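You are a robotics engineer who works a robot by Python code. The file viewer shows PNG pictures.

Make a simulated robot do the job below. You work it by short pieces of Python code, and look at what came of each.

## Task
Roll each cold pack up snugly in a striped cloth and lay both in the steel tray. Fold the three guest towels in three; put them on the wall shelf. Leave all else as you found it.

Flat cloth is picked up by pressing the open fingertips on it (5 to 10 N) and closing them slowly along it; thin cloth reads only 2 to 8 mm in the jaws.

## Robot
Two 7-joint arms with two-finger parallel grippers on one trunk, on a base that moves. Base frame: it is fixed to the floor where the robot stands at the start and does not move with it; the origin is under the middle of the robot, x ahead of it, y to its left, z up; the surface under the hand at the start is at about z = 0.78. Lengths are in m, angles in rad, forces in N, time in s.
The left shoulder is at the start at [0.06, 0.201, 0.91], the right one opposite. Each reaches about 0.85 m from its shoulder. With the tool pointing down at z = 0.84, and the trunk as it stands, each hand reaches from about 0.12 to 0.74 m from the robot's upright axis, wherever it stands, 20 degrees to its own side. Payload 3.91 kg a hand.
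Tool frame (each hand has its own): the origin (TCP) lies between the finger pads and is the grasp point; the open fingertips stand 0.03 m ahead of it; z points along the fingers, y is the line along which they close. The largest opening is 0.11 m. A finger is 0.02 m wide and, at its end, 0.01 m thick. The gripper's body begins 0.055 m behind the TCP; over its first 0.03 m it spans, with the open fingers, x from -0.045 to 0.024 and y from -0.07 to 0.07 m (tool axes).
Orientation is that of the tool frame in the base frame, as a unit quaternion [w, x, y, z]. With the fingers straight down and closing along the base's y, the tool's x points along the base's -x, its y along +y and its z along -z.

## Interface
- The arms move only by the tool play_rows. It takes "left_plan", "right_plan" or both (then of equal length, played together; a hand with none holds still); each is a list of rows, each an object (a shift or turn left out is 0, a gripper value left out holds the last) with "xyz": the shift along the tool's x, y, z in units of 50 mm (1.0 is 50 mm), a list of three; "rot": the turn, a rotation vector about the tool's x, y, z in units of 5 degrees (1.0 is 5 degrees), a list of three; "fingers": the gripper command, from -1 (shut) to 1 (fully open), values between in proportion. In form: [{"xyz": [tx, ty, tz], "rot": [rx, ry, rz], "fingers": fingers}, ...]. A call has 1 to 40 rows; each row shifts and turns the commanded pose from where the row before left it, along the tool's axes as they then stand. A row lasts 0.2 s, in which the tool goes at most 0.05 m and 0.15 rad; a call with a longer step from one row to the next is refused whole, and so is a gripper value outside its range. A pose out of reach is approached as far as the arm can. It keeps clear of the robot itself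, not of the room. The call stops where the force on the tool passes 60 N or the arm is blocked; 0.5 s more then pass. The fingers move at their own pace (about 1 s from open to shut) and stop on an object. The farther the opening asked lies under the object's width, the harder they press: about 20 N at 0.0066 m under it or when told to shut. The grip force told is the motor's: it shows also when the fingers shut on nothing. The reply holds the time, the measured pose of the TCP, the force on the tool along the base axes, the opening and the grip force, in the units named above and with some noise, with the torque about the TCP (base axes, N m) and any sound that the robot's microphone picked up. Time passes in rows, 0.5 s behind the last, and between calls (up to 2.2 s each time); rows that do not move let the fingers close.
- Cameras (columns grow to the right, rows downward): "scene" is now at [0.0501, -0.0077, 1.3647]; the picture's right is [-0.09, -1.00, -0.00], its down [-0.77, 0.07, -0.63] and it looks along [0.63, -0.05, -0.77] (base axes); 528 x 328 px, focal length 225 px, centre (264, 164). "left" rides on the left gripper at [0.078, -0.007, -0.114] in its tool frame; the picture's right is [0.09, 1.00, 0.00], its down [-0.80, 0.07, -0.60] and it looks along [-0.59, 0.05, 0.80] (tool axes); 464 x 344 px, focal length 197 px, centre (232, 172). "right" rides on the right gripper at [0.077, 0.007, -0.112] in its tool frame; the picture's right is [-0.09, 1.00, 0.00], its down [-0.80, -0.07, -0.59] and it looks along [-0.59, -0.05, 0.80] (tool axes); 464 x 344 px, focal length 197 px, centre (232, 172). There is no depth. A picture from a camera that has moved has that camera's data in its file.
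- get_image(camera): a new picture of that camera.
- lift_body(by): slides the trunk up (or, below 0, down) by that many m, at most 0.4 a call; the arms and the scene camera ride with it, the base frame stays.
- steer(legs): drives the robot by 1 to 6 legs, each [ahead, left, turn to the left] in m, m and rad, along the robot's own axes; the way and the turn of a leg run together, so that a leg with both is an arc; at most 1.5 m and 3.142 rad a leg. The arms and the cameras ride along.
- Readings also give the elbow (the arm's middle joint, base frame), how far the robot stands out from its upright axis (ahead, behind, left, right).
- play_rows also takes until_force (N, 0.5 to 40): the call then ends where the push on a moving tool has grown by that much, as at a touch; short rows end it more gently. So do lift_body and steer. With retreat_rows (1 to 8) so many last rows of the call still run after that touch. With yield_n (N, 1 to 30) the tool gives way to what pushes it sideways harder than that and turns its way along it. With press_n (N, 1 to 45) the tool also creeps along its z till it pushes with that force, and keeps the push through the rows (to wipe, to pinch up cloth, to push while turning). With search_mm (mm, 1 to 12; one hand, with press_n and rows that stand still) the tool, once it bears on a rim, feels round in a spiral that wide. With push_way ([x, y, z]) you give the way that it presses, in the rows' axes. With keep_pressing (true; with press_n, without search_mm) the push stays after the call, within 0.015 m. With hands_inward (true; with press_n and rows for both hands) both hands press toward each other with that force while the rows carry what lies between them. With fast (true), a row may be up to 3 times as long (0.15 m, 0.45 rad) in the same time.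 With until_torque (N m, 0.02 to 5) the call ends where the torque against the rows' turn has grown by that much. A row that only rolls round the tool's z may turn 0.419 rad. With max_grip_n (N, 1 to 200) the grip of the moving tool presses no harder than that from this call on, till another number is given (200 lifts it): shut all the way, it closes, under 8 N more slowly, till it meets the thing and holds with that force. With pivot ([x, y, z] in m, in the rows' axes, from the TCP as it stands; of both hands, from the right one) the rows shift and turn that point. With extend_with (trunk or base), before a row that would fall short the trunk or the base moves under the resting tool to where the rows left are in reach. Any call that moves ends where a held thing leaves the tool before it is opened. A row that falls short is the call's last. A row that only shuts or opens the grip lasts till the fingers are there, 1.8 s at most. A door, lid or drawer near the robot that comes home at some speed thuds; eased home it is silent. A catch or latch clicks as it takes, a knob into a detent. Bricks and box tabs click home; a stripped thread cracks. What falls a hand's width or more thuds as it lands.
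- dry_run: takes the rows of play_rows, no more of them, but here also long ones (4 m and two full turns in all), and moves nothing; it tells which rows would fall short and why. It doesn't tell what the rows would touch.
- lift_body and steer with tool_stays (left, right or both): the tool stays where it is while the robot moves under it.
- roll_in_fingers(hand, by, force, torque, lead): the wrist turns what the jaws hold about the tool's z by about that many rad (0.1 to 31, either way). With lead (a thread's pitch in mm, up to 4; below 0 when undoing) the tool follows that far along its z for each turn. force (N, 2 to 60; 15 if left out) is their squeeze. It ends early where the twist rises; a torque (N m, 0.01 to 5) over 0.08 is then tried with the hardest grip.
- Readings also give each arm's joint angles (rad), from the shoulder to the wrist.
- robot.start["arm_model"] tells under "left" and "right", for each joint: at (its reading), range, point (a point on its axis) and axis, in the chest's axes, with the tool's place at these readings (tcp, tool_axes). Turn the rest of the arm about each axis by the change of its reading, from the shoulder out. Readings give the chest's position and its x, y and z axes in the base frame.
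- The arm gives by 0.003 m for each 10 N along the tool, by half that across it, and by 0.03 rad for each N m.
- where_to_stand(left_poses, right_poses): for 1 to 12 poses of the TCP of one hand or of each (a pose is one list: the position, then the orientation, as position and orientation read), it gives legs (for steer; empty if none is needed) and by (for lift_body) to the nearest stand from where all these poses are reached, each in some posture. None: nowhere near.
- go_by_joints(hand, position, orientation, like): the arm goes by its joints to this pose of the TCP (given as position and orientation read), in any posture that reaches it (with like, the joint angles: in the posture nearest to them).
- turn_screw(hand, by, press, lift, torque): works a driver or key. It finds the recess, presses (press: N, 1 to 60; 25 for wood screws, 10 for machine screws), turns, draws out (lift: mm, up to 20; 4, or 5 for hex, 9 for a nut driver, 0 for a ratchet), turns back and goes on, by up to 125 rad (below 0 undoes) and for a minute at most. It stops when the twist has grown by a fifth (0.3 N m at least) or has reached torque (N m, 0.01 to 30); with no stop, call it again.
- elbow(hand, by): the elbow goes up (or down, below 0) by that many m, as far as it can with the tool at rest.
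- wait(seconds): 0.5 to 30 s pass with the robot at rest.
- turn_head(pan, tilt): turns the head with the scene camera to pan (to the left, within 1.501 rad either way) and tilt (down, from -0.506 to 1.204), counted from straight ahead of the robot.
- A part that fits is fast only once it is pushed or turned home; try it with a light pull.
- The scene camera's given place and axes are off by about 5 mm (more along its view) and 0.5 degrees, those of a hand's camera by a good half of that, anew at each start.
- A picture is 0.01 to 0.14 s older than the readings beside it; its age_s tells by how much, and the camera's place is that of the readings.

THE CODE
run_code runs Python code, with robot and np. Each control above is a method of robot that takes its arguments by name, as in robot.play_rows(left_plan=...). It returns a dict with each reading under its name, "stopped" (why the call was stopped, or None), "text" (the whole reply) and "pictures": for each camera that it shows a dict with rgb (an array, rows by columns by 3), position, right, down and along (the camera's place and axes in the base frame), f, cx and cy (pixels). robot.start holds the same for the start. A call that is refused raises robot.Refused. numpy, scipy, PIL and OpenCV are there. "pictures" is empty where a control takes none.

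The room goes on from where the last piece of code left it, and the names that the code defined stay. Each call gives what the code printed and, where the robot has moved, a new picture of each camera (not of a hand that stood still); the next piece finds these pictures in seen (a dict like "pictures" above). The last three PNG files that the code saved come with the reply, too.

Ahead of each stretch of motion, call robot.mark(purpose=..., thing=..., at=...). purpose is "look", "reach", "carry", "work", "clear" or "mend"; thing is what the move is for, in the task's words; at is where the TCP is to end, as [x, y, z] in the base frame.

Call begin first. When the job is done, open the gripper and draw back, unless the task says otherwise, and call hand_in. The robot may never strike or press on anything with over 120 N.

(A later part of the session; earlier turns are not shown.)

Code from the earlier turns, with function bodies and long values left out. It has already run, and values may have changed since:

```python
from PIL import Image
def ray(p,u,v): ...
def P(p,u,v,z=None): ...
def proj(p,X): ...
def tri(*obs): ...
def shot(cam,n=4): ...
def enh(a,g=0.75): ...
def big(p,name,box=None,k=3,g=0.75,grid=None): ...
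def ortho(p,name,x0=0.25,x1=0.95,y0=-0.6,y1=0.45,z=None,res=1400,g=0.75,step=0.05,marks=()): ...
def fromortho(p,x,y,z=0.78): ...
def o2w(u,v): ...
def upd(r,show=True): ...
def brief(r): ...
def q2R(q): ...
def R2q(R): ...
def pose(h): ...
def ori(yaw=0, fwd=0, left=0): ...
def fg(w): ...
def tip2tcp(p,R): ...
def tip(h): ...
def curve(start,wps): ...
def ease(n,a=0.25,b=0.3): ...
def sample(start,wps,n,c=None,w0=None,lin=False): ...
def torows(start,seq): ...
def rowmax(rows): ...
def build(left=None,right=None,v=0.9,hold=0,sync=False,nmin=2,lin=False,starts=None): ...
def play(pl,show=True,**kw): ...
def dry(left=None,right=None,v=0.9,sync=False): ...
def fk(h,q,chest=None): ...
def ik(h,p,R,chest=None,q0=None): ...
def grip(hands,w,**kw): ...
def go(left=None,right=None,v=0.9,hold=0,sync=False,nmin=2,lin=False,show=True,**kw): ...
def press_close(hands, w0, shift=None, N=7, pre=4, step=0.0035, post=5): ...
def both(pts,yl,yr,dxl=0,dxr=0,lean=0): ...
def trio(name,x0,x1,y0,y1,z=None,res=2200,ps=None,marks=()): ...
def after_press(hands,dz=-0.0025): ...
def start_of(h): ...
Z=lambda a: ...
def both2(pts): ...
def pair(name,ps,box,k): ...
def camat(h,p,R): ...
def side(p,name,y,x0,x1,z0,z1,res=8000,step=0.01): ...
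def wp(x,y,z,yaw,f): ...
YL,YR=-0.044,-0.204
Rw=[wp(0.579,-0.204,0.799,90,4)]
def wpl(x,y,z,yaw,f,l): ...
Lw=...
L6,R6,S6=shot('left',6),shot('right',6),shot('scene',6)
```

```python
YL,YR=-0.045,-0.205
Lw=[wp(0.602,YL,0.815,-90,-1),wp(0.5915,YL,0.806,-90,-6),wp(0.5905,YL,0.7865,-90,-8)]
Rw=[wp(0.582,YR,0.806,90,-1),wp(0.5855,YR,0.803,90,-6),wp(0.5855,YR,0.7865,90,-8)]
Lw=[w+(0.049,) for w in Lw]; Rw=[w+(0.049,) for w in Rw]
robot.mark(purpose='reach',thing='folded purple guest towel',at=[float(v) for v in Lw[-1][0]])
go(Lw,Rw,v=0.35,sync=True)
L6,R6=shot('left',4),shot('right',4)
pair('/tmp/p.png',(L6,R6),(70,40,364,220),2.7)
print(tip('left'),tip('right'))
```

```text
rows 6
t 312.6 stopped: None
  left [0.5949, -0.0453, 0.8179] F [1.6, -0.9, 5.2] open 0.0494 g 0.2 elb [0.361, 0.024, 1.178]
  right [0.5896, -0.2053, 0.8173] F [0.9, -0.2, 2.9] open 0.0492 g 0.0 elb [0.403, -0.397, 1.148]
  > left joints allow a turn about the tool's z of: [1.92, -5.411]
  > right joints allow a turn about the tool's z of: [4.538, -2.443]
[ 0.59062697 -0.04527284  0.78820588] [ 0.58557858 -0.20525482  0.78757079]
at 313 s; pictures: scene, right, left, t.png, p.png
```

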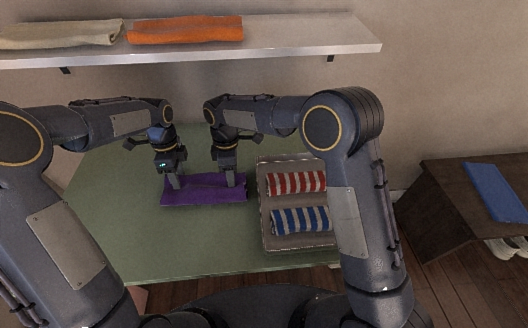

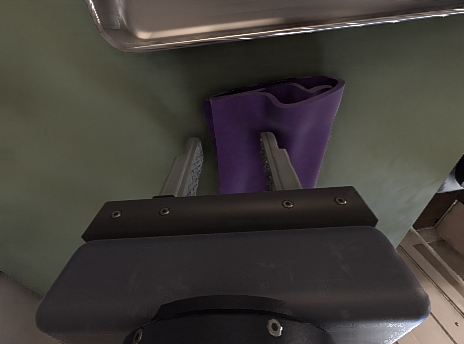

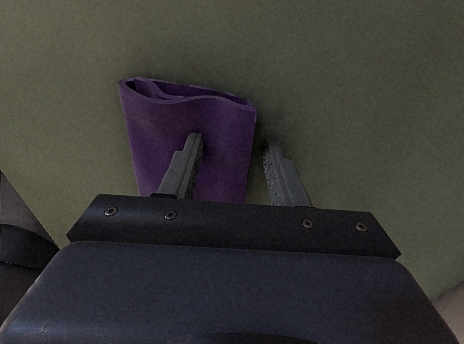

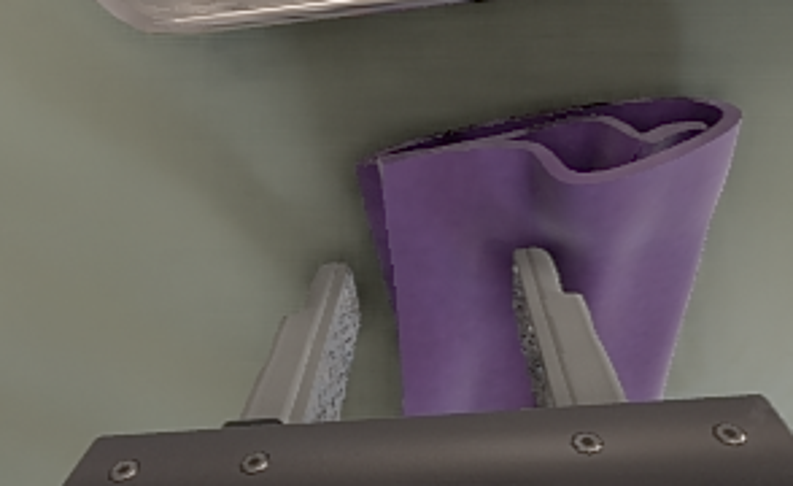

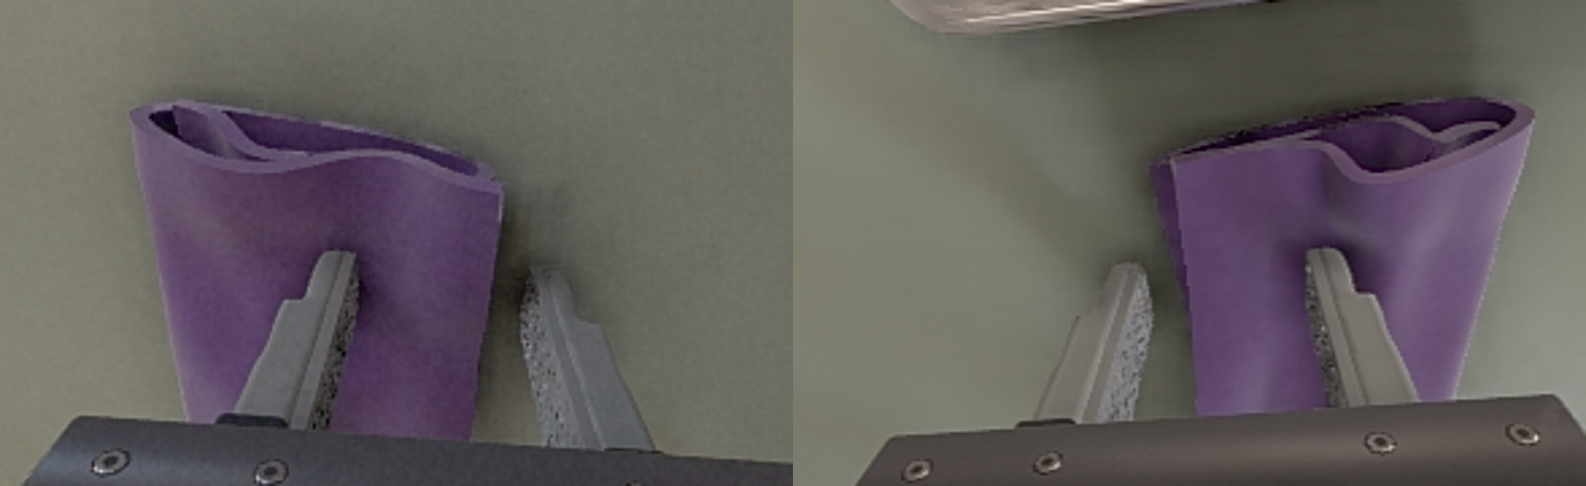

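```python
robot.mark(purpose='work',thing='folded purple guest towel, grip its far edge',at=[0.579,YL,0.817])
go([wp(0.5745,YL,0.7868,-90,-8)+(0.012,)],[wp(0.5695,YR,0.7868,90,-8)+(0.012,)],nmin=8,lin=True,max_grip_n=12)
upd(robot.play_rows(left_plan=[{'fingers':-1}],right_plan=[{'fingers':-1}])); WC={'left':0.0,'right':0.0}
after_press(['left','right'],-0.0015)
L6,R6,S6=shot('left',4),shot('right',4),shot('scene',4)
pair('/tmp/p.png',(L6,R6),(70,40,364,220),2.7)
print(tip('left'),tip('right'))
```

```text
rows 8
t 314.6 stopped: None
  left [0.5792, -0.0456, 0.8192] F [0.2, -1.6, 7.2] open 0.0124 g 3.3 elb [0.349, 0.027, 1.184]
  right [0.5742, -0.2052, 0.8176] F [2.3, 0.1, 6.1] open 0.0138 g 5.2 elb [0.396, -0.401, 1.155]
  > left joints allow a turn about the tool's z of: [1.92, -5.411]
  > right joints allow a turn about the tool's z of: [4.538, -2.443]
t 315.6 stopped: None
  left [0.5784, -0.0458, 0.8196] F [0.0, -1.2, 5.9] open 0.0081 g 13.3 elb [0.349, 0.027, 1.184]
  right [0.5742, -0.2048, 0.8179] F [1.3, 0.0, 6.3] open 0.0111 g 10.7 elb [0.396, -0.399, 1.155]
  > left joints allow a turn about the tool's z of: [1.92, -5.411]
  > right joints allow a turn about the tool's z of: [4.538, -2.443]
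[ 0.57408197 -0.04572759  0.78991247] [ 0.56988217 -0.2048      0.78821235]
at 316 s; pictures: scene, right, left, t.png, p.png
```

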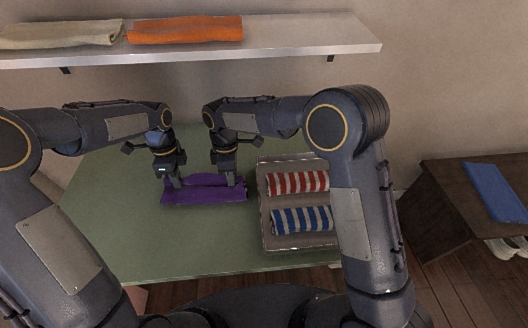

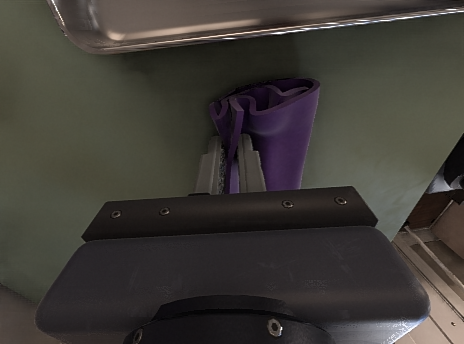

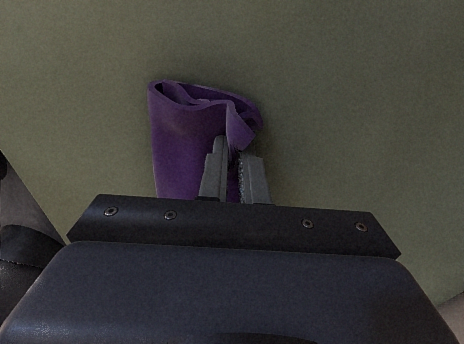

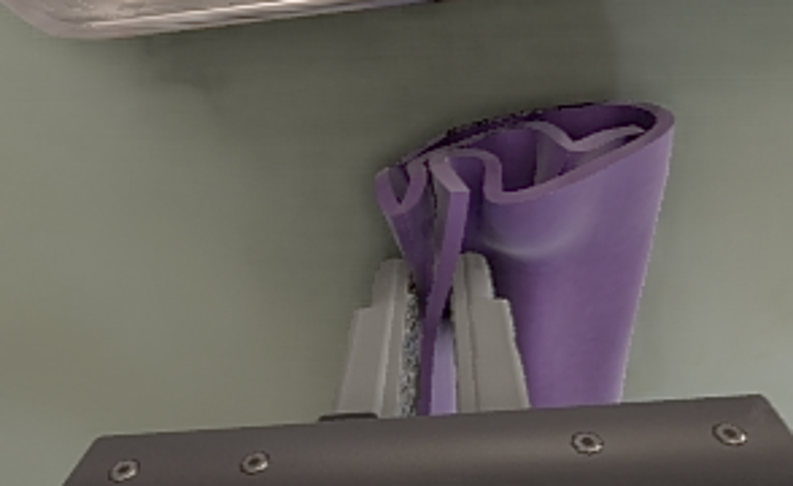

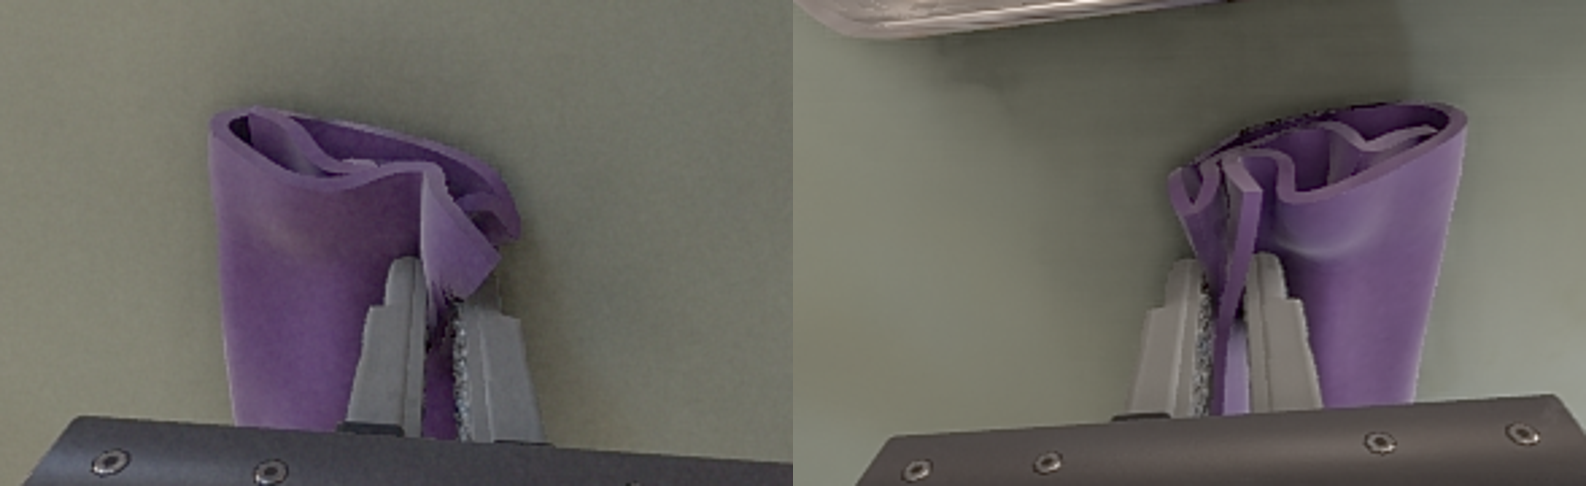

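```python
ortho(S6,'/tmp/sh.png',x0=0.6,x1=0.92,y0=-0.66,y1=0.0,z=1.15,res=1800,step=0.02,g=0.8)
def bsh(pts,dxl=0.002,dxr=-0.002):
    L=[];R_=[]
    for t in pts:
        l,r=both([t[:3]+tuple(t[4:])],YL+t[3],YR+t[3],dxl,dxr); L+=l;R_+=r
    return L,R_
Lw,Rw=bsh([(0.563,0.83,-4,0.0),(0.548,0.905,5,-0.025),(0.537,0.98,12,-0.16)])
dry(Lw,Rw,v=0.7,sync=True)
```

```text
dry 11 every row is in reach
at 316 s; pictures: scene, sh.png
```

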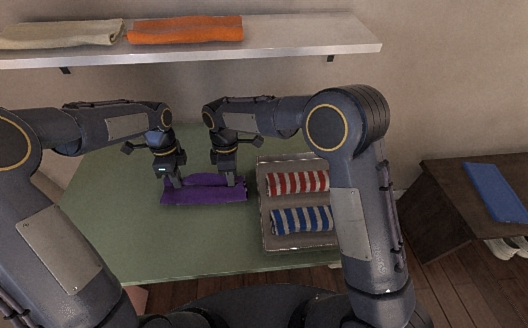

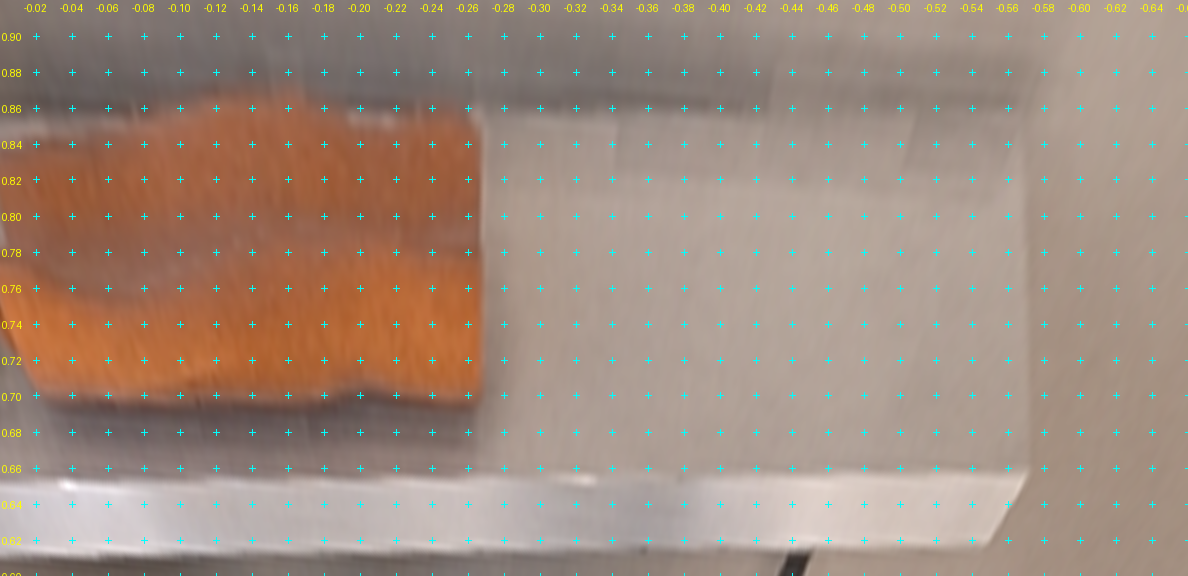

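```python
robot.mark(purpose='carry',thing='folded purple guest towel to the wall shelf',at=[0.752,-0.335,1.194])
r=go(Lw,Rw,v=0.7,sync=True)
if not r['stopped'] and r['left_opening']>0.003 and r['right_opening']>0.003:
    upd(robot.lift_body(by=0.23)); CMD={'left':None,'right':None}
L6,R6,S6=shot('left',4),shot('right',4),shot('scene',4)
pair('/tmp/p.png',(L6,R6),(70,20,400,260),2.4)
print(tip('left'),tip('right'))
```

```text
rows 12
t 318.9 stopped: None
  left [0.5324, -0.2047, 1.0081] F [0.3, -1.0, 1.1] open 0.0078 g 13.3 elb [0.259, 0.007, 1.229]
  right [0.5267, -0.3652, 1.0081] F [0.2, 0.0, -0.5] open 0.0079 g 10.8 elb [0.226, -0.542, 1.234]
  > left joints allow a turn about the tool's z of: [2.269, -4.014]
  > right joints allow a turn about the tool's z of: [4.014, -2.094]
t 322.6 stopped: None
  left [0.5332, -0.2047, 1.237] F [-0.1, -0.5, 1.2] open 0.0078 g 12.7 elb [0.258, 0.005, 1.461]
  right [0.5277, -0.3647, 1.2374] F [-0.1, 0.0, -0.7] open 0.0079 g 10.7 elb [0.227, -0.541, 1.465]
[ 0.5395291  -0.2047      1.20767522] [ 0.53394223 -0.36469556  1.20805661]
at 323 s; pictures: scene, right, left, t.png, p.png
```

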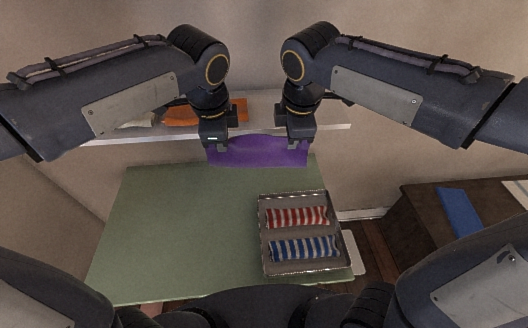

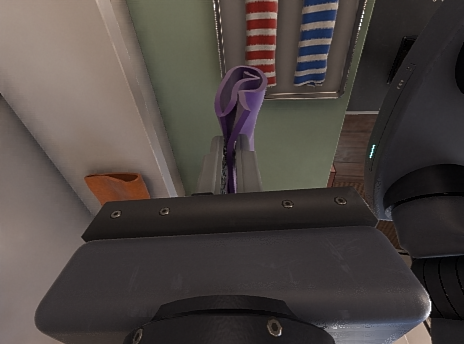

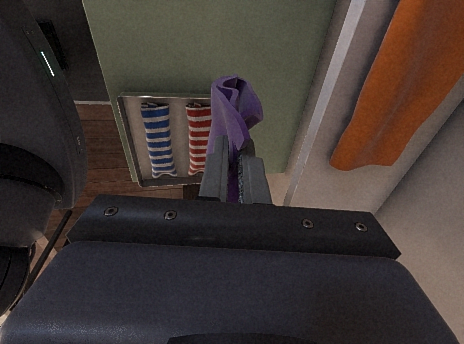

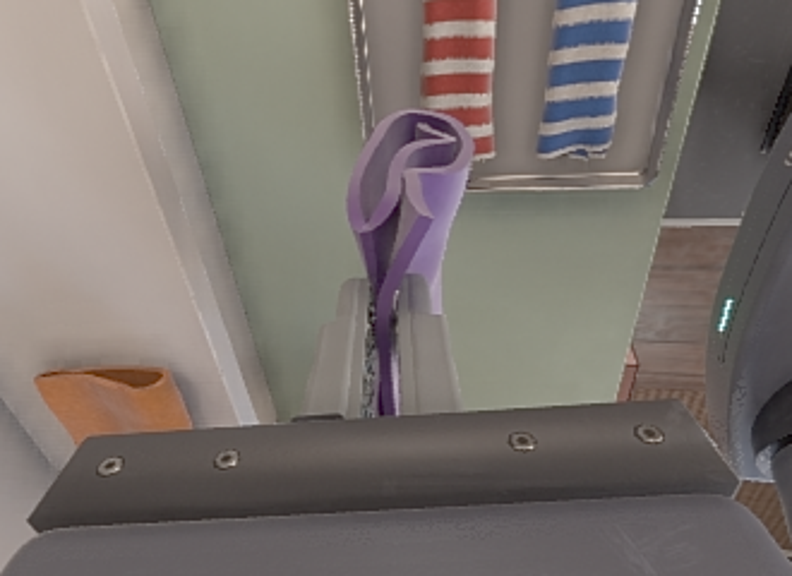

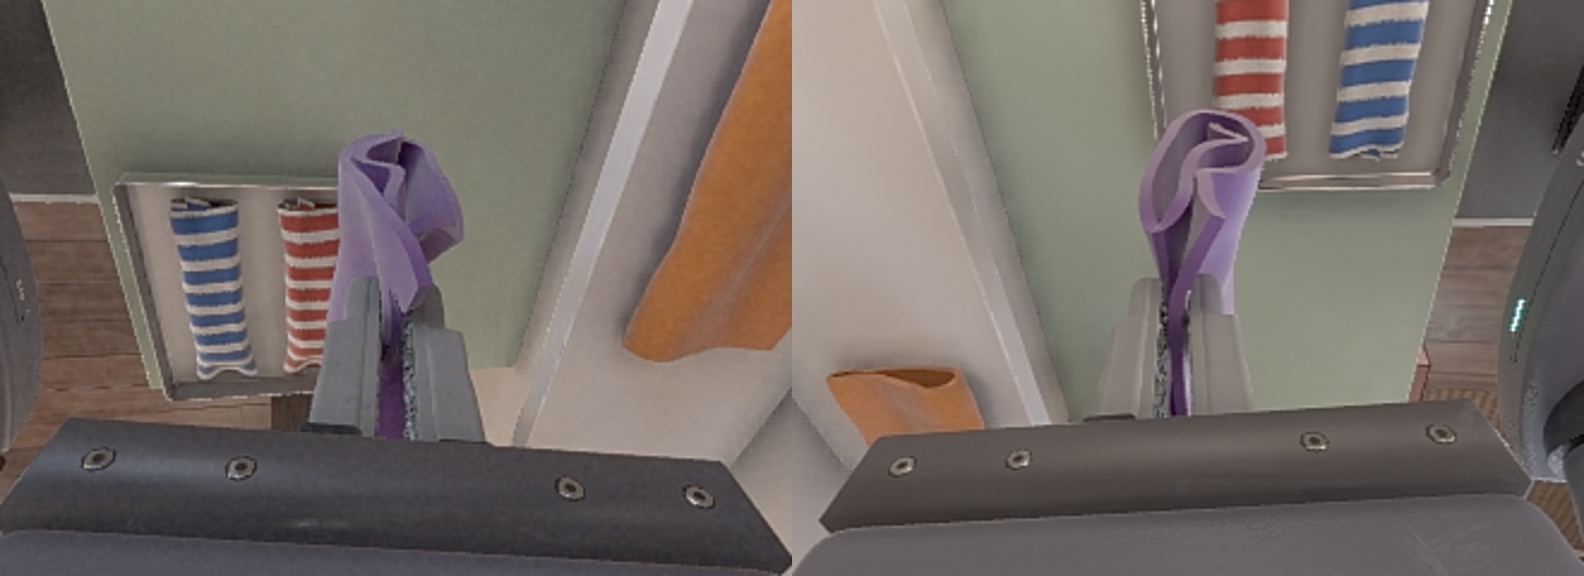

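```python
sft=-0.29
Lw,Rw=bsh([(0.585,1.243,15,-0.255),(0.640,1.246,16,sft),(0.672,1.238,17,sft),(0.695,1.217,18,sft),(0.725,1.190,19,sft),(0.748,1.174,19,sft),(0.762,1.166,19,sft)])
dry(Lw,Rw,v=0.45,sync=True)
big(S6,'/tmp/s.png',(140,80,380,200),5,g=0.7)
```

```text
dry 21 every row is in reach
at 323 s; pictures: scene, s.png
```

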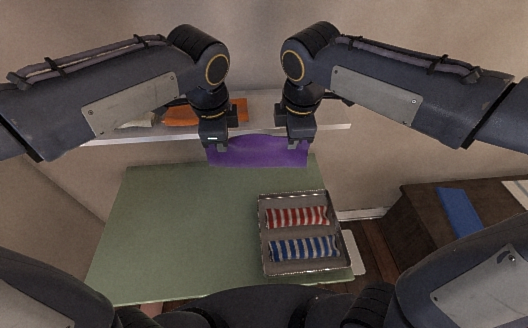

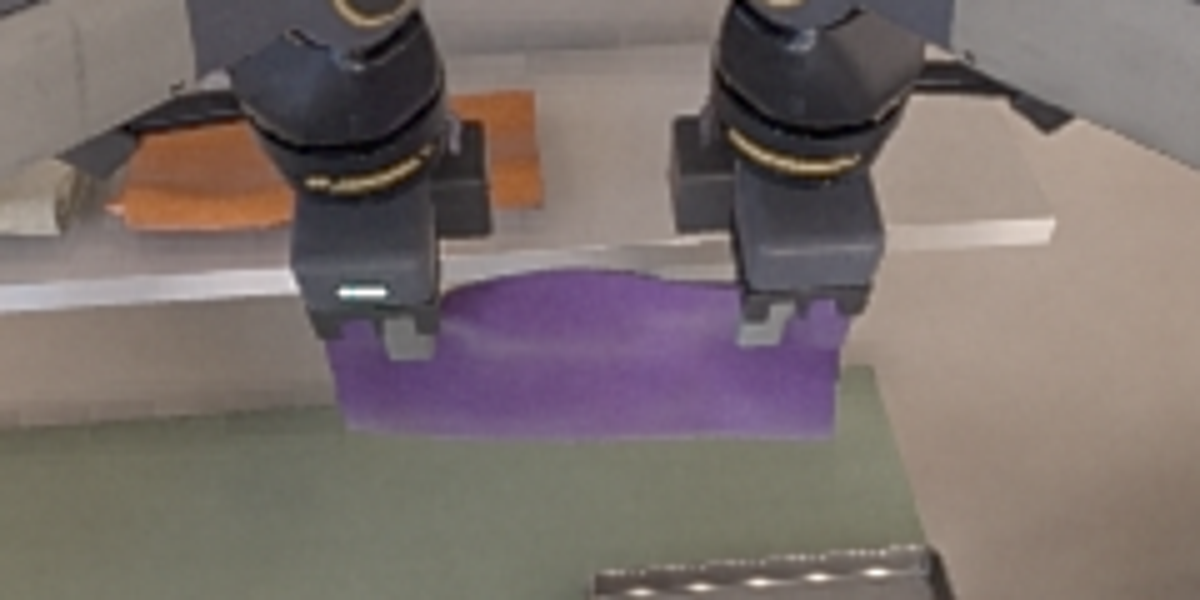

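```python
robot.mark(purpose='carry',thing='folded purple guest towel onto the wall shelf',at=[float(v) for v in Lw[-1][0]])
r=go(Lw,Rw,v=0.45,sync=True)
L6,R6,S6=shot('left',4),shot('right',4),shot('scene',4)
pair('/tmp/p.png',(L6,R6),(70,20,400,260),2.4)
trio('/tmp/a.png',0.62,0.86,-0.60,-0.24,z=1.16,res=1900)
print(tip('left'),tip('right'))
```

```text
rows 21
t 327.6 stopped: None
  left [0.7532, -0.3358, 1.1954] F [0.1, -0.5, 1.4] open 0.0077 g 12.6 elb [0.43, -0.162, 1.334]
  right [0.7492, -0.4964, 1.1951] F [-0.1, 0.0, -0.5] open 0.0078 g 10.4 elb [0.368, -0.52, 1.41]
  > left joints allow a turn about the tool's z of: [2.094, -4.014]
  > right joints allow a turn about the tool's z of: [4.887, -1.571]
[ 0.76287028 -0.33575121  1.16700135] [ 0.75898903 -0.49642105  1.16674203]
at 328 s; pictures: scene, right, left, t.png, p.png, a.png
```

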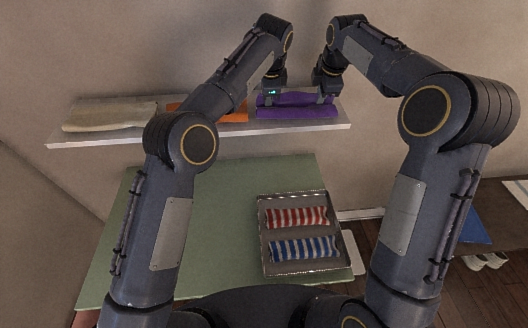

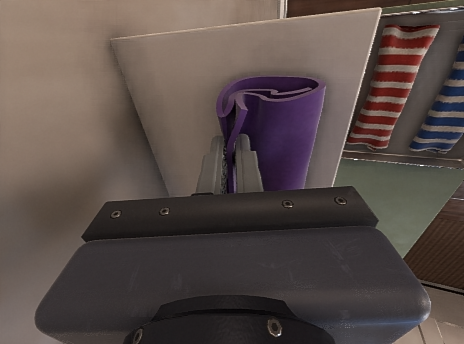

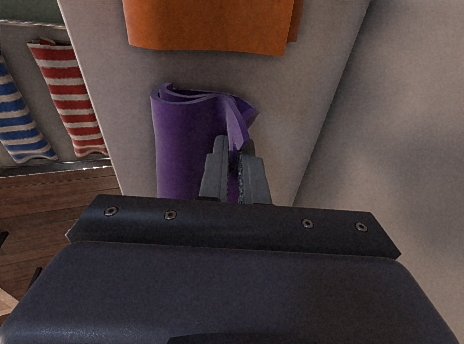

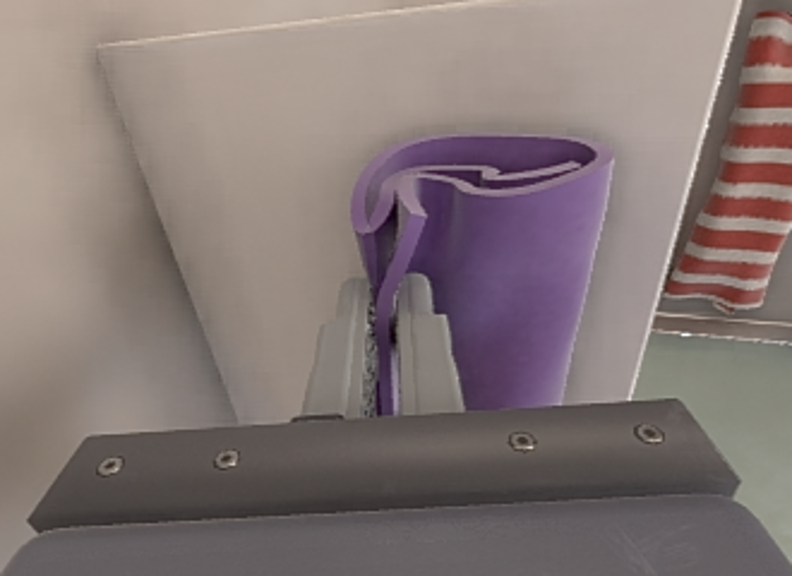

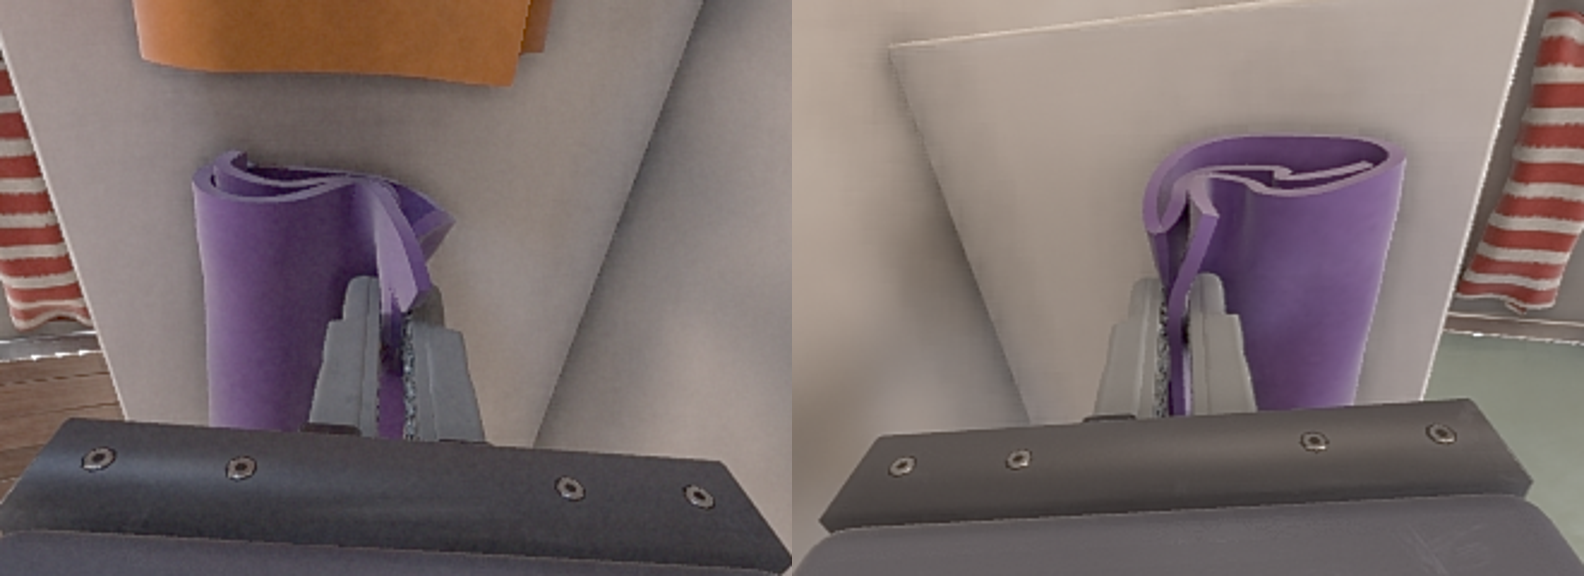

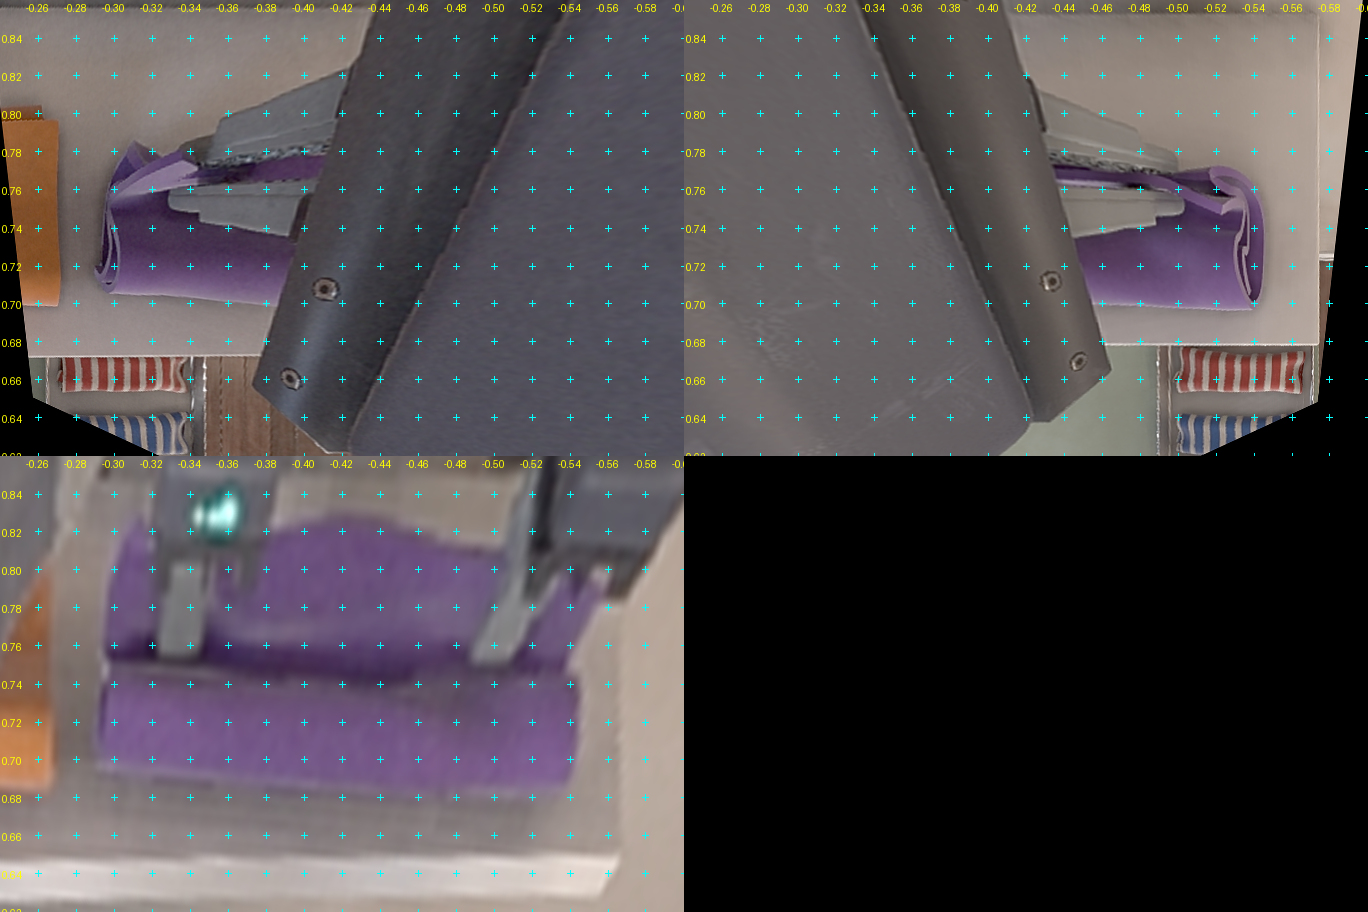

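```python
robot.mark(purpose='clear',thing='folded purple guest towel on the wall shelf',at=[0.72,-0.335,1.252])
Lw,Rw=bsh([(0.779,1.174,23,sft,0.055)])
r=go(Lw,Rw,nmin=4,hold=1,lin=True,max_grip_n=200)
L6,R6=shot('left',3),shot('right',3)
pair('/tmp/p0.png',(L6,R6),(70,20,400,260),2.4)
print(tip('left'),tip('right'))
```

```text
rows 5
t 328.9 stopped: None
  left [0.7691, -0.3344, 1.2018] F [0.1, -0.1, 1.2] open 0.0553 g 0.1 elb [0.43, -0.163, 1.334]
  right [0.7655, -0.4948, 1.2018] F [0.1, -0.4, -0.4] open 0.0553 g 0.2 elb [0.371, -0.518, 1.408]
  > left joints allow a turn about the tool's z of: [1.92, -4.014]
  > right joints allow a turn about the tool's z of: [4.887, -1.571]
[ 0.78090691 -0.33434243  1.17422114] [ 0.77726086 -0.4949077   1.17420162]
at 329 s; pictures: scene, right, left, t.png, p0.png
```

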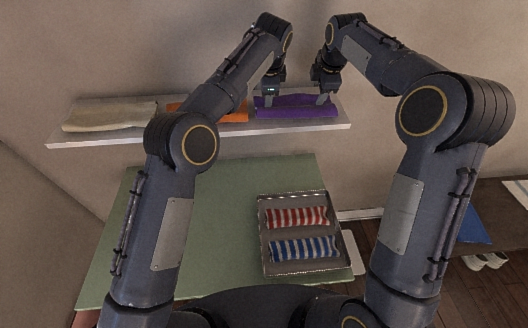

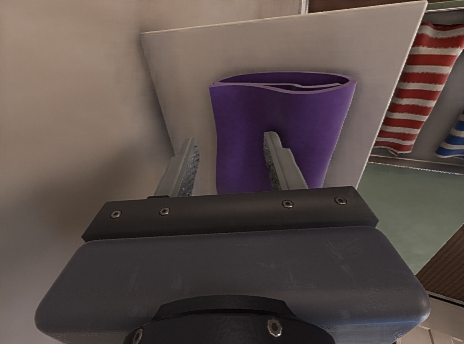

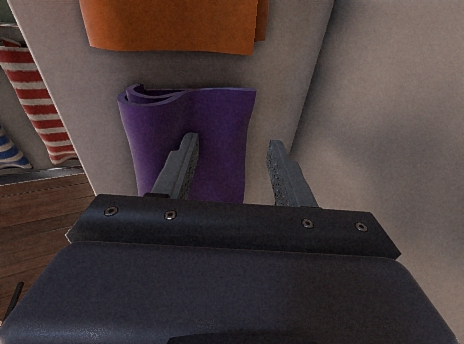

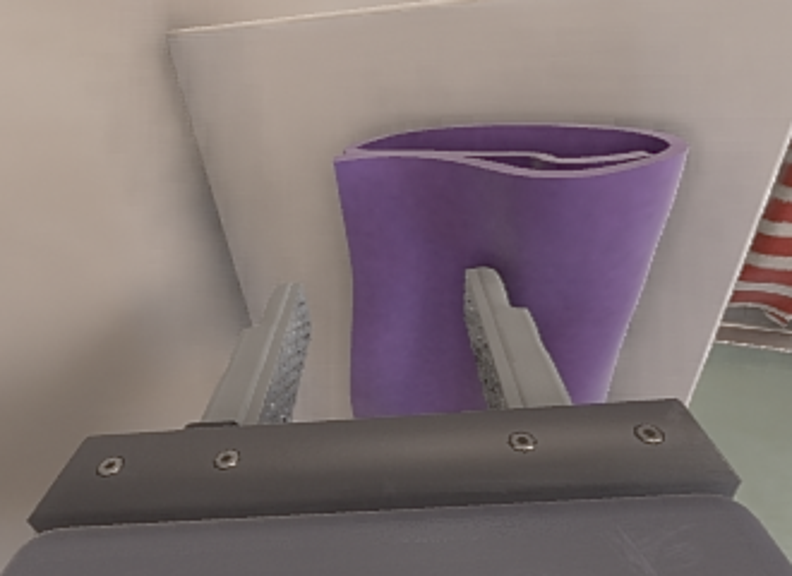

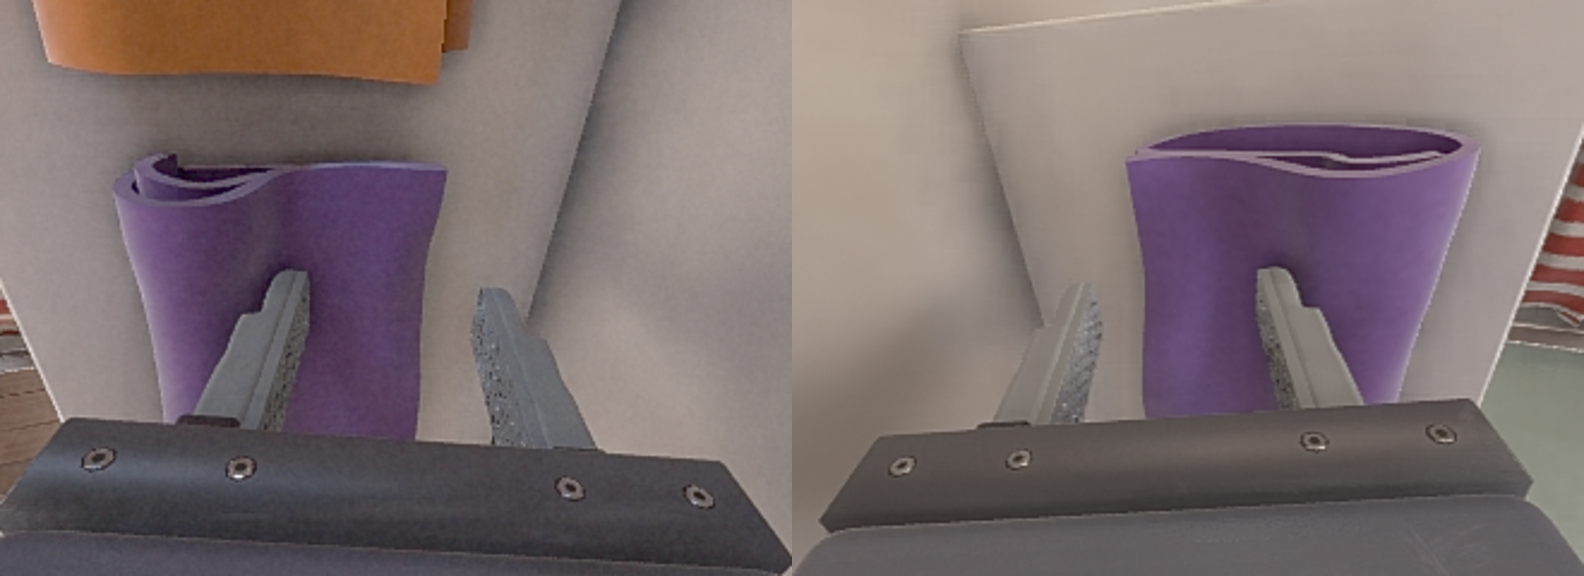

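```python
Lw=[wp(0.774,-0.335,1.202,-90,25)+(0.055,),wp(0.735,-0.325,1.240,-90,24)+(0.06,),wp(0.62,-0.23,1.265,-90,18)+(0.08,),wp(0.53,-0.11,1.26,-90,12)+(0.10,)]
Rw=[wp(0.770,-0.495,1.202,90,25)+(0.055,),wp(0.731,-0.495,1.240,90,24)+(0.06,),wp(0.62,-0.48,1.265,90,18)+(0.08,),wp(0.53,-0.44,1.26,90,12)+(0.10,)]
dry(Lw,Rw,v=0.7,sync=True)
robot.mark(purpose='clear',thing='hands back from the wall shelf',at=[float(v) for v in Lw[-1][0]])
r=go(Lw,Rw,v=0.7,sync=True)
L6,R6,S6=shot('left',6),shot('right',6),shot('scene',6)
pair('/tmp/p.png',(L6,R6),(0,0,464,260),1.8)
big(S6,'/tmp/s.png',(20,60,400,300),3.6,g=0.7)
```

```text
dry 16 every row is in reach
rows 16
t 333.2 stopped: None
  left [0.5235, -0.1099, 1.2888] F [-0.1, -0.5, 1.2] open 0.1004 g 0.0 elb [0.207, 0.041, 1.461]
  right [0.5234, -0.4395, 1.2904] F [0.2, -0.4, -0.2] open 0.0991 g 0.0 elb [0.195, -0.566, 1.462]
  > left joints allow a turn about the tool's z of: [1.92, -4.014]
  > right joints allow a turn about the tool's z of: [4.189, -1.745]
at 333 s; pictures: scene, right, left, t.png, p.png, s.png
```

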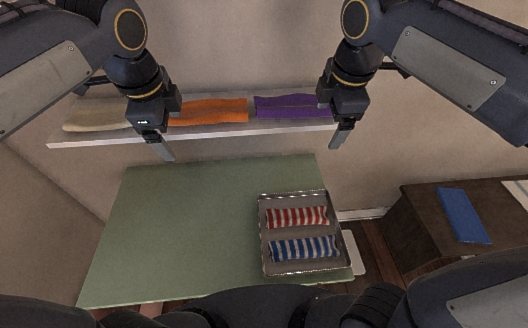

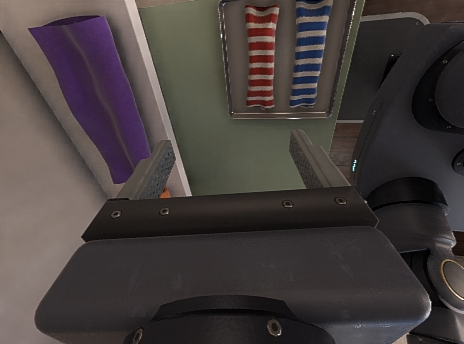

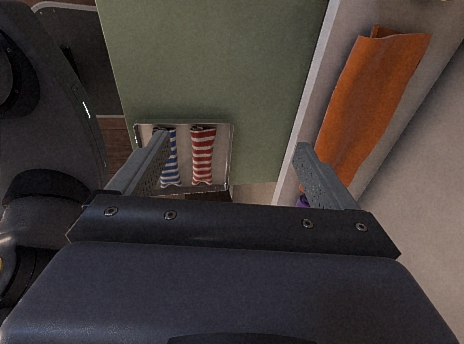

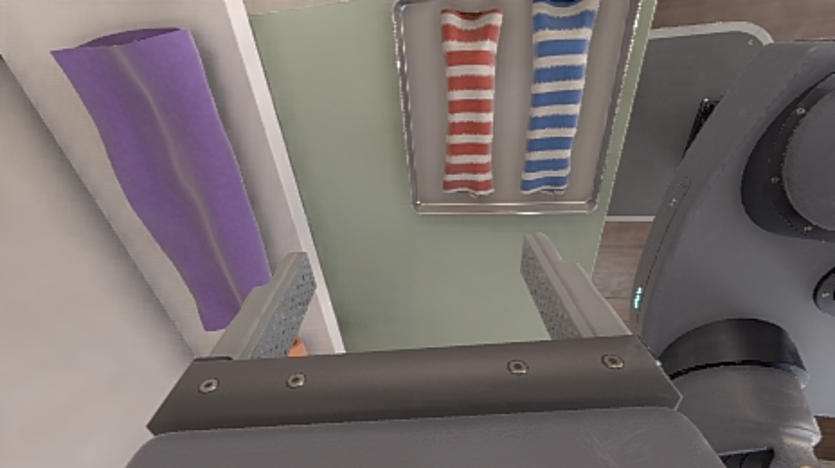

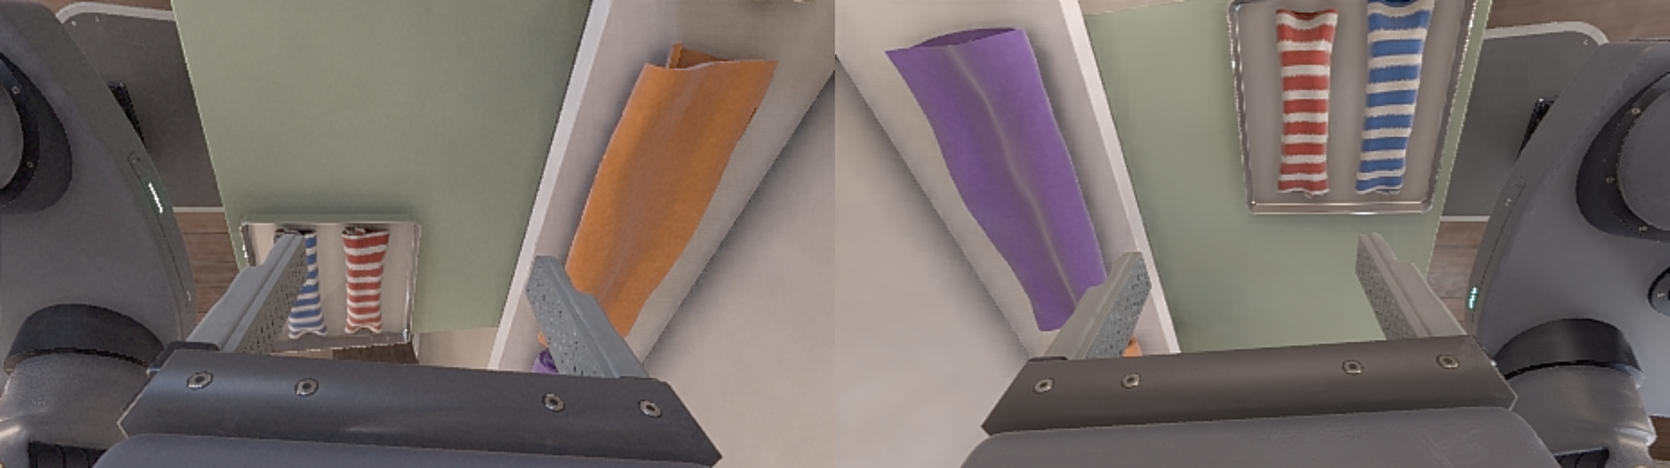

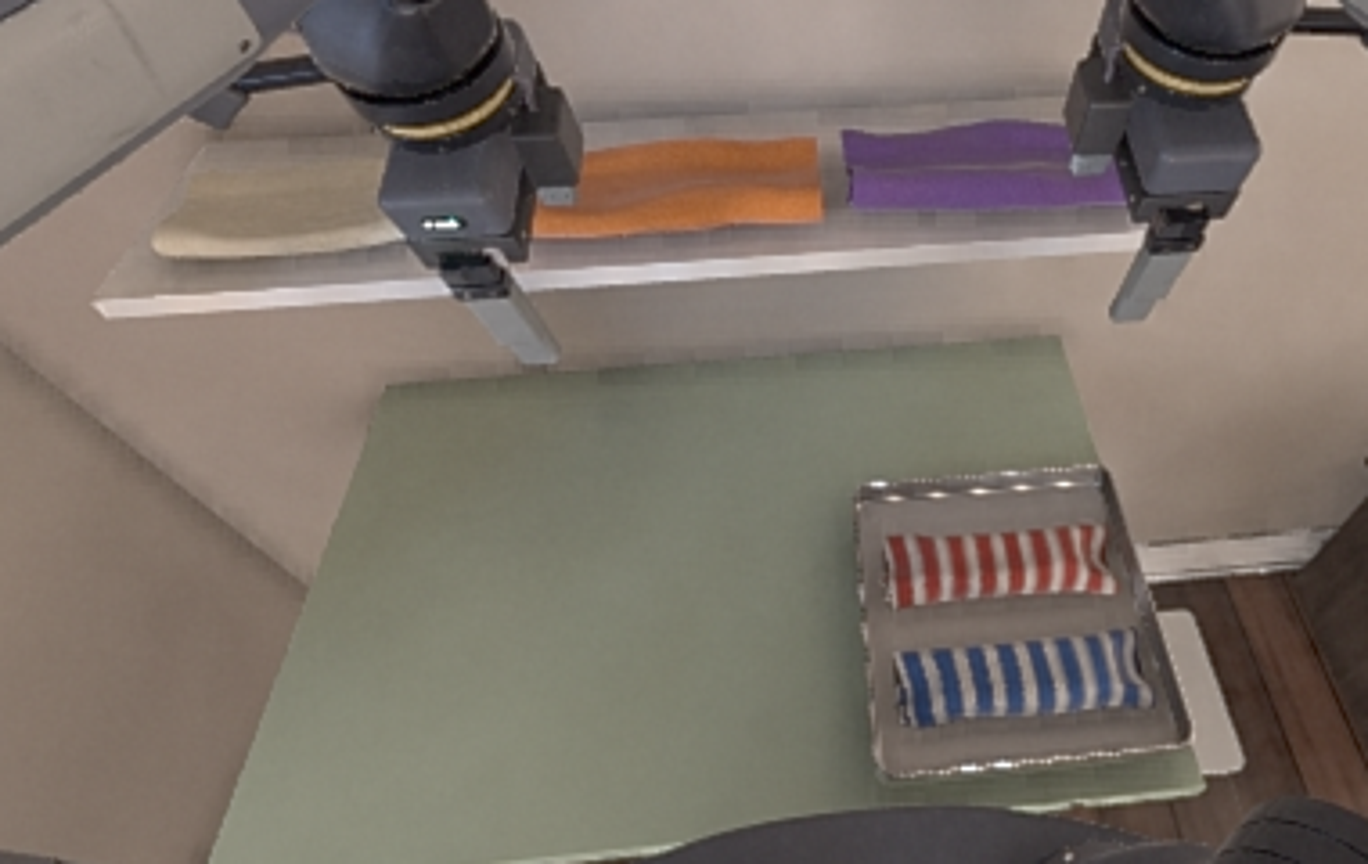

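```python
ims=[np.array(ortho(p,None,x0=0.62,x1=0.88,y0=-0.60,y1=0.34,z=1.158,res=1400,step=0.04,g=0.7)) for p in (L6,R6,S6)]
Image.fromarray(np.vstack(ims)).save('/tmp/f.png')
ims=[np.array(ortho(p,None,x0=0.32,x1=0.68,y0=-0.62,y1=-0.24,z=0.80,res=1700,step=0.04,g=0.7)) for p in (R6,S6)]
Image.fromarray(np.hstack(ims)).save('/tmp/g.png')
```

```text
at 333 s; pictures: f.png, g.png
```

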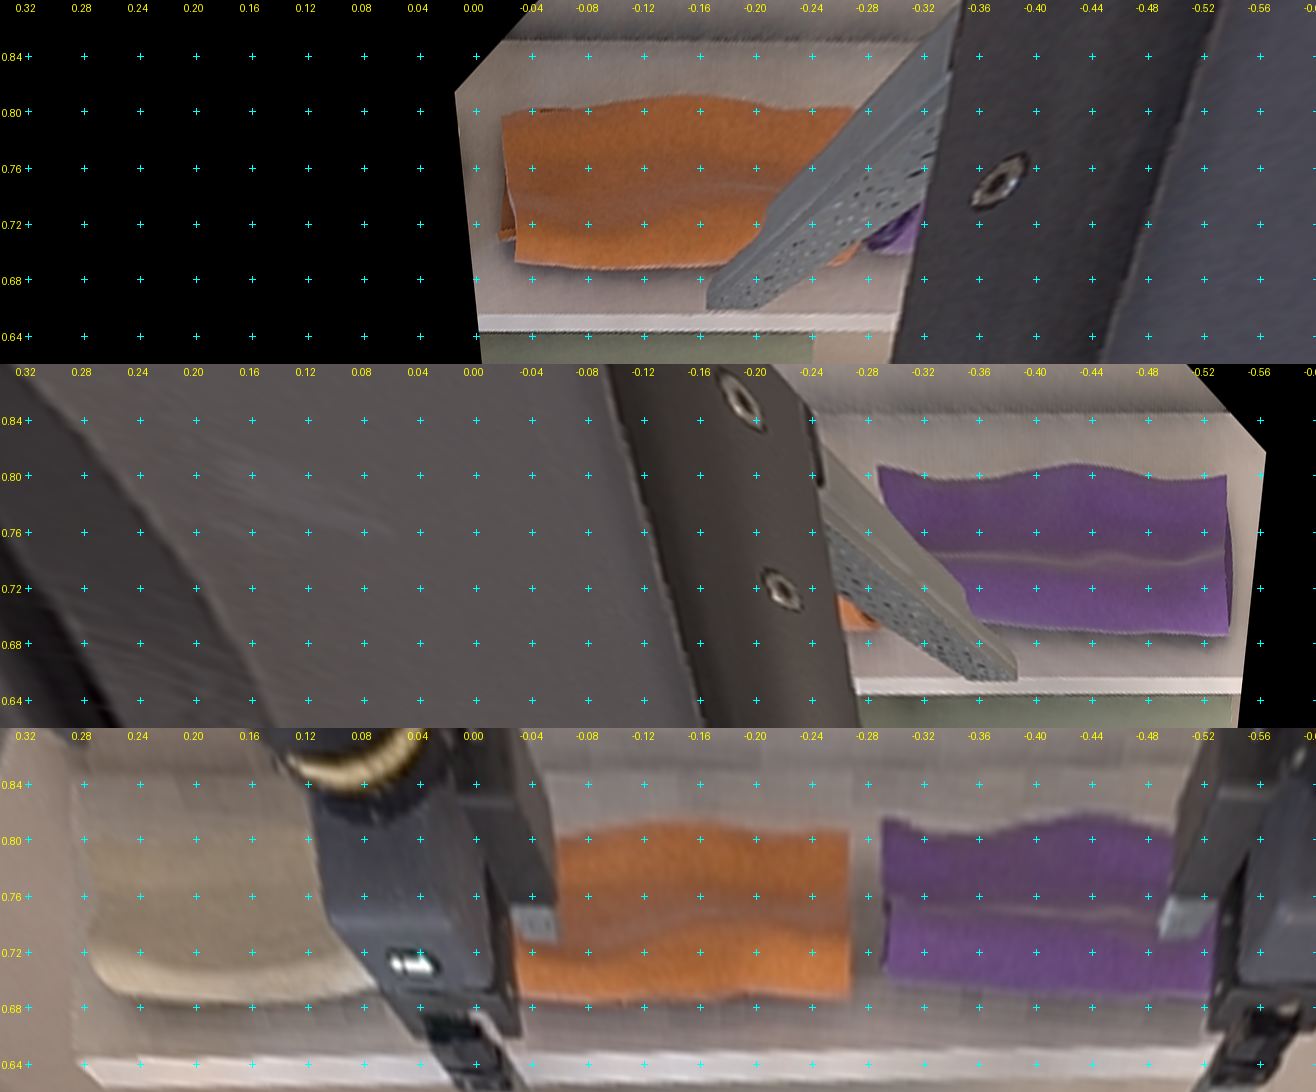

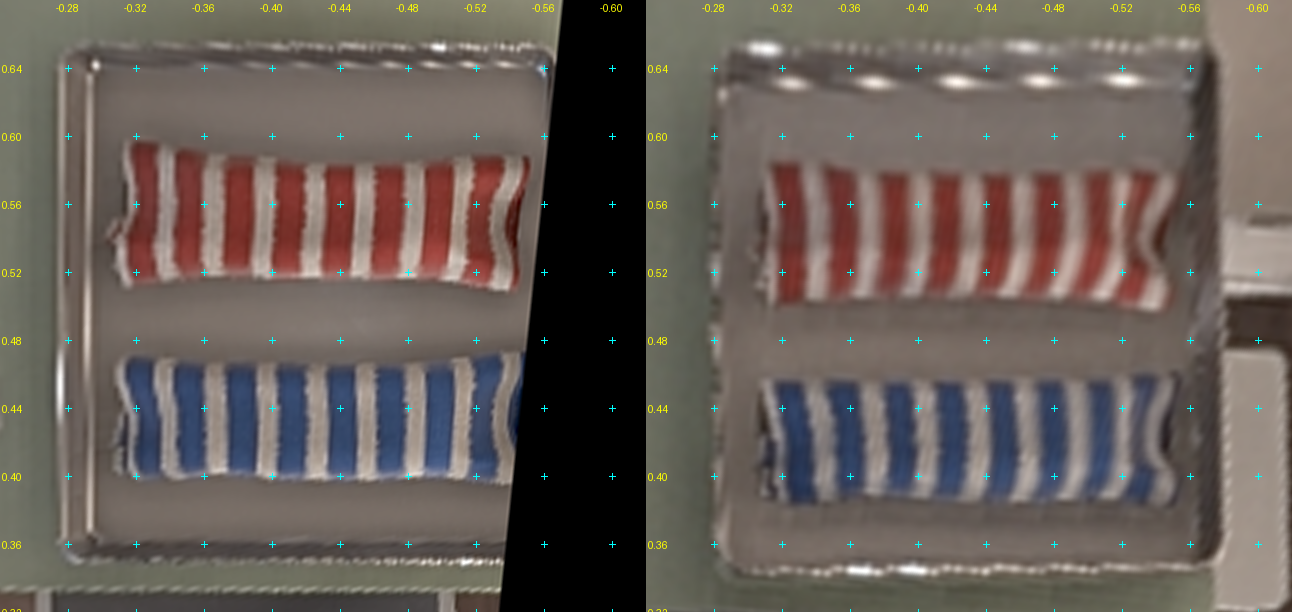

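Request:
hand_in()

```text
Handed in.
```

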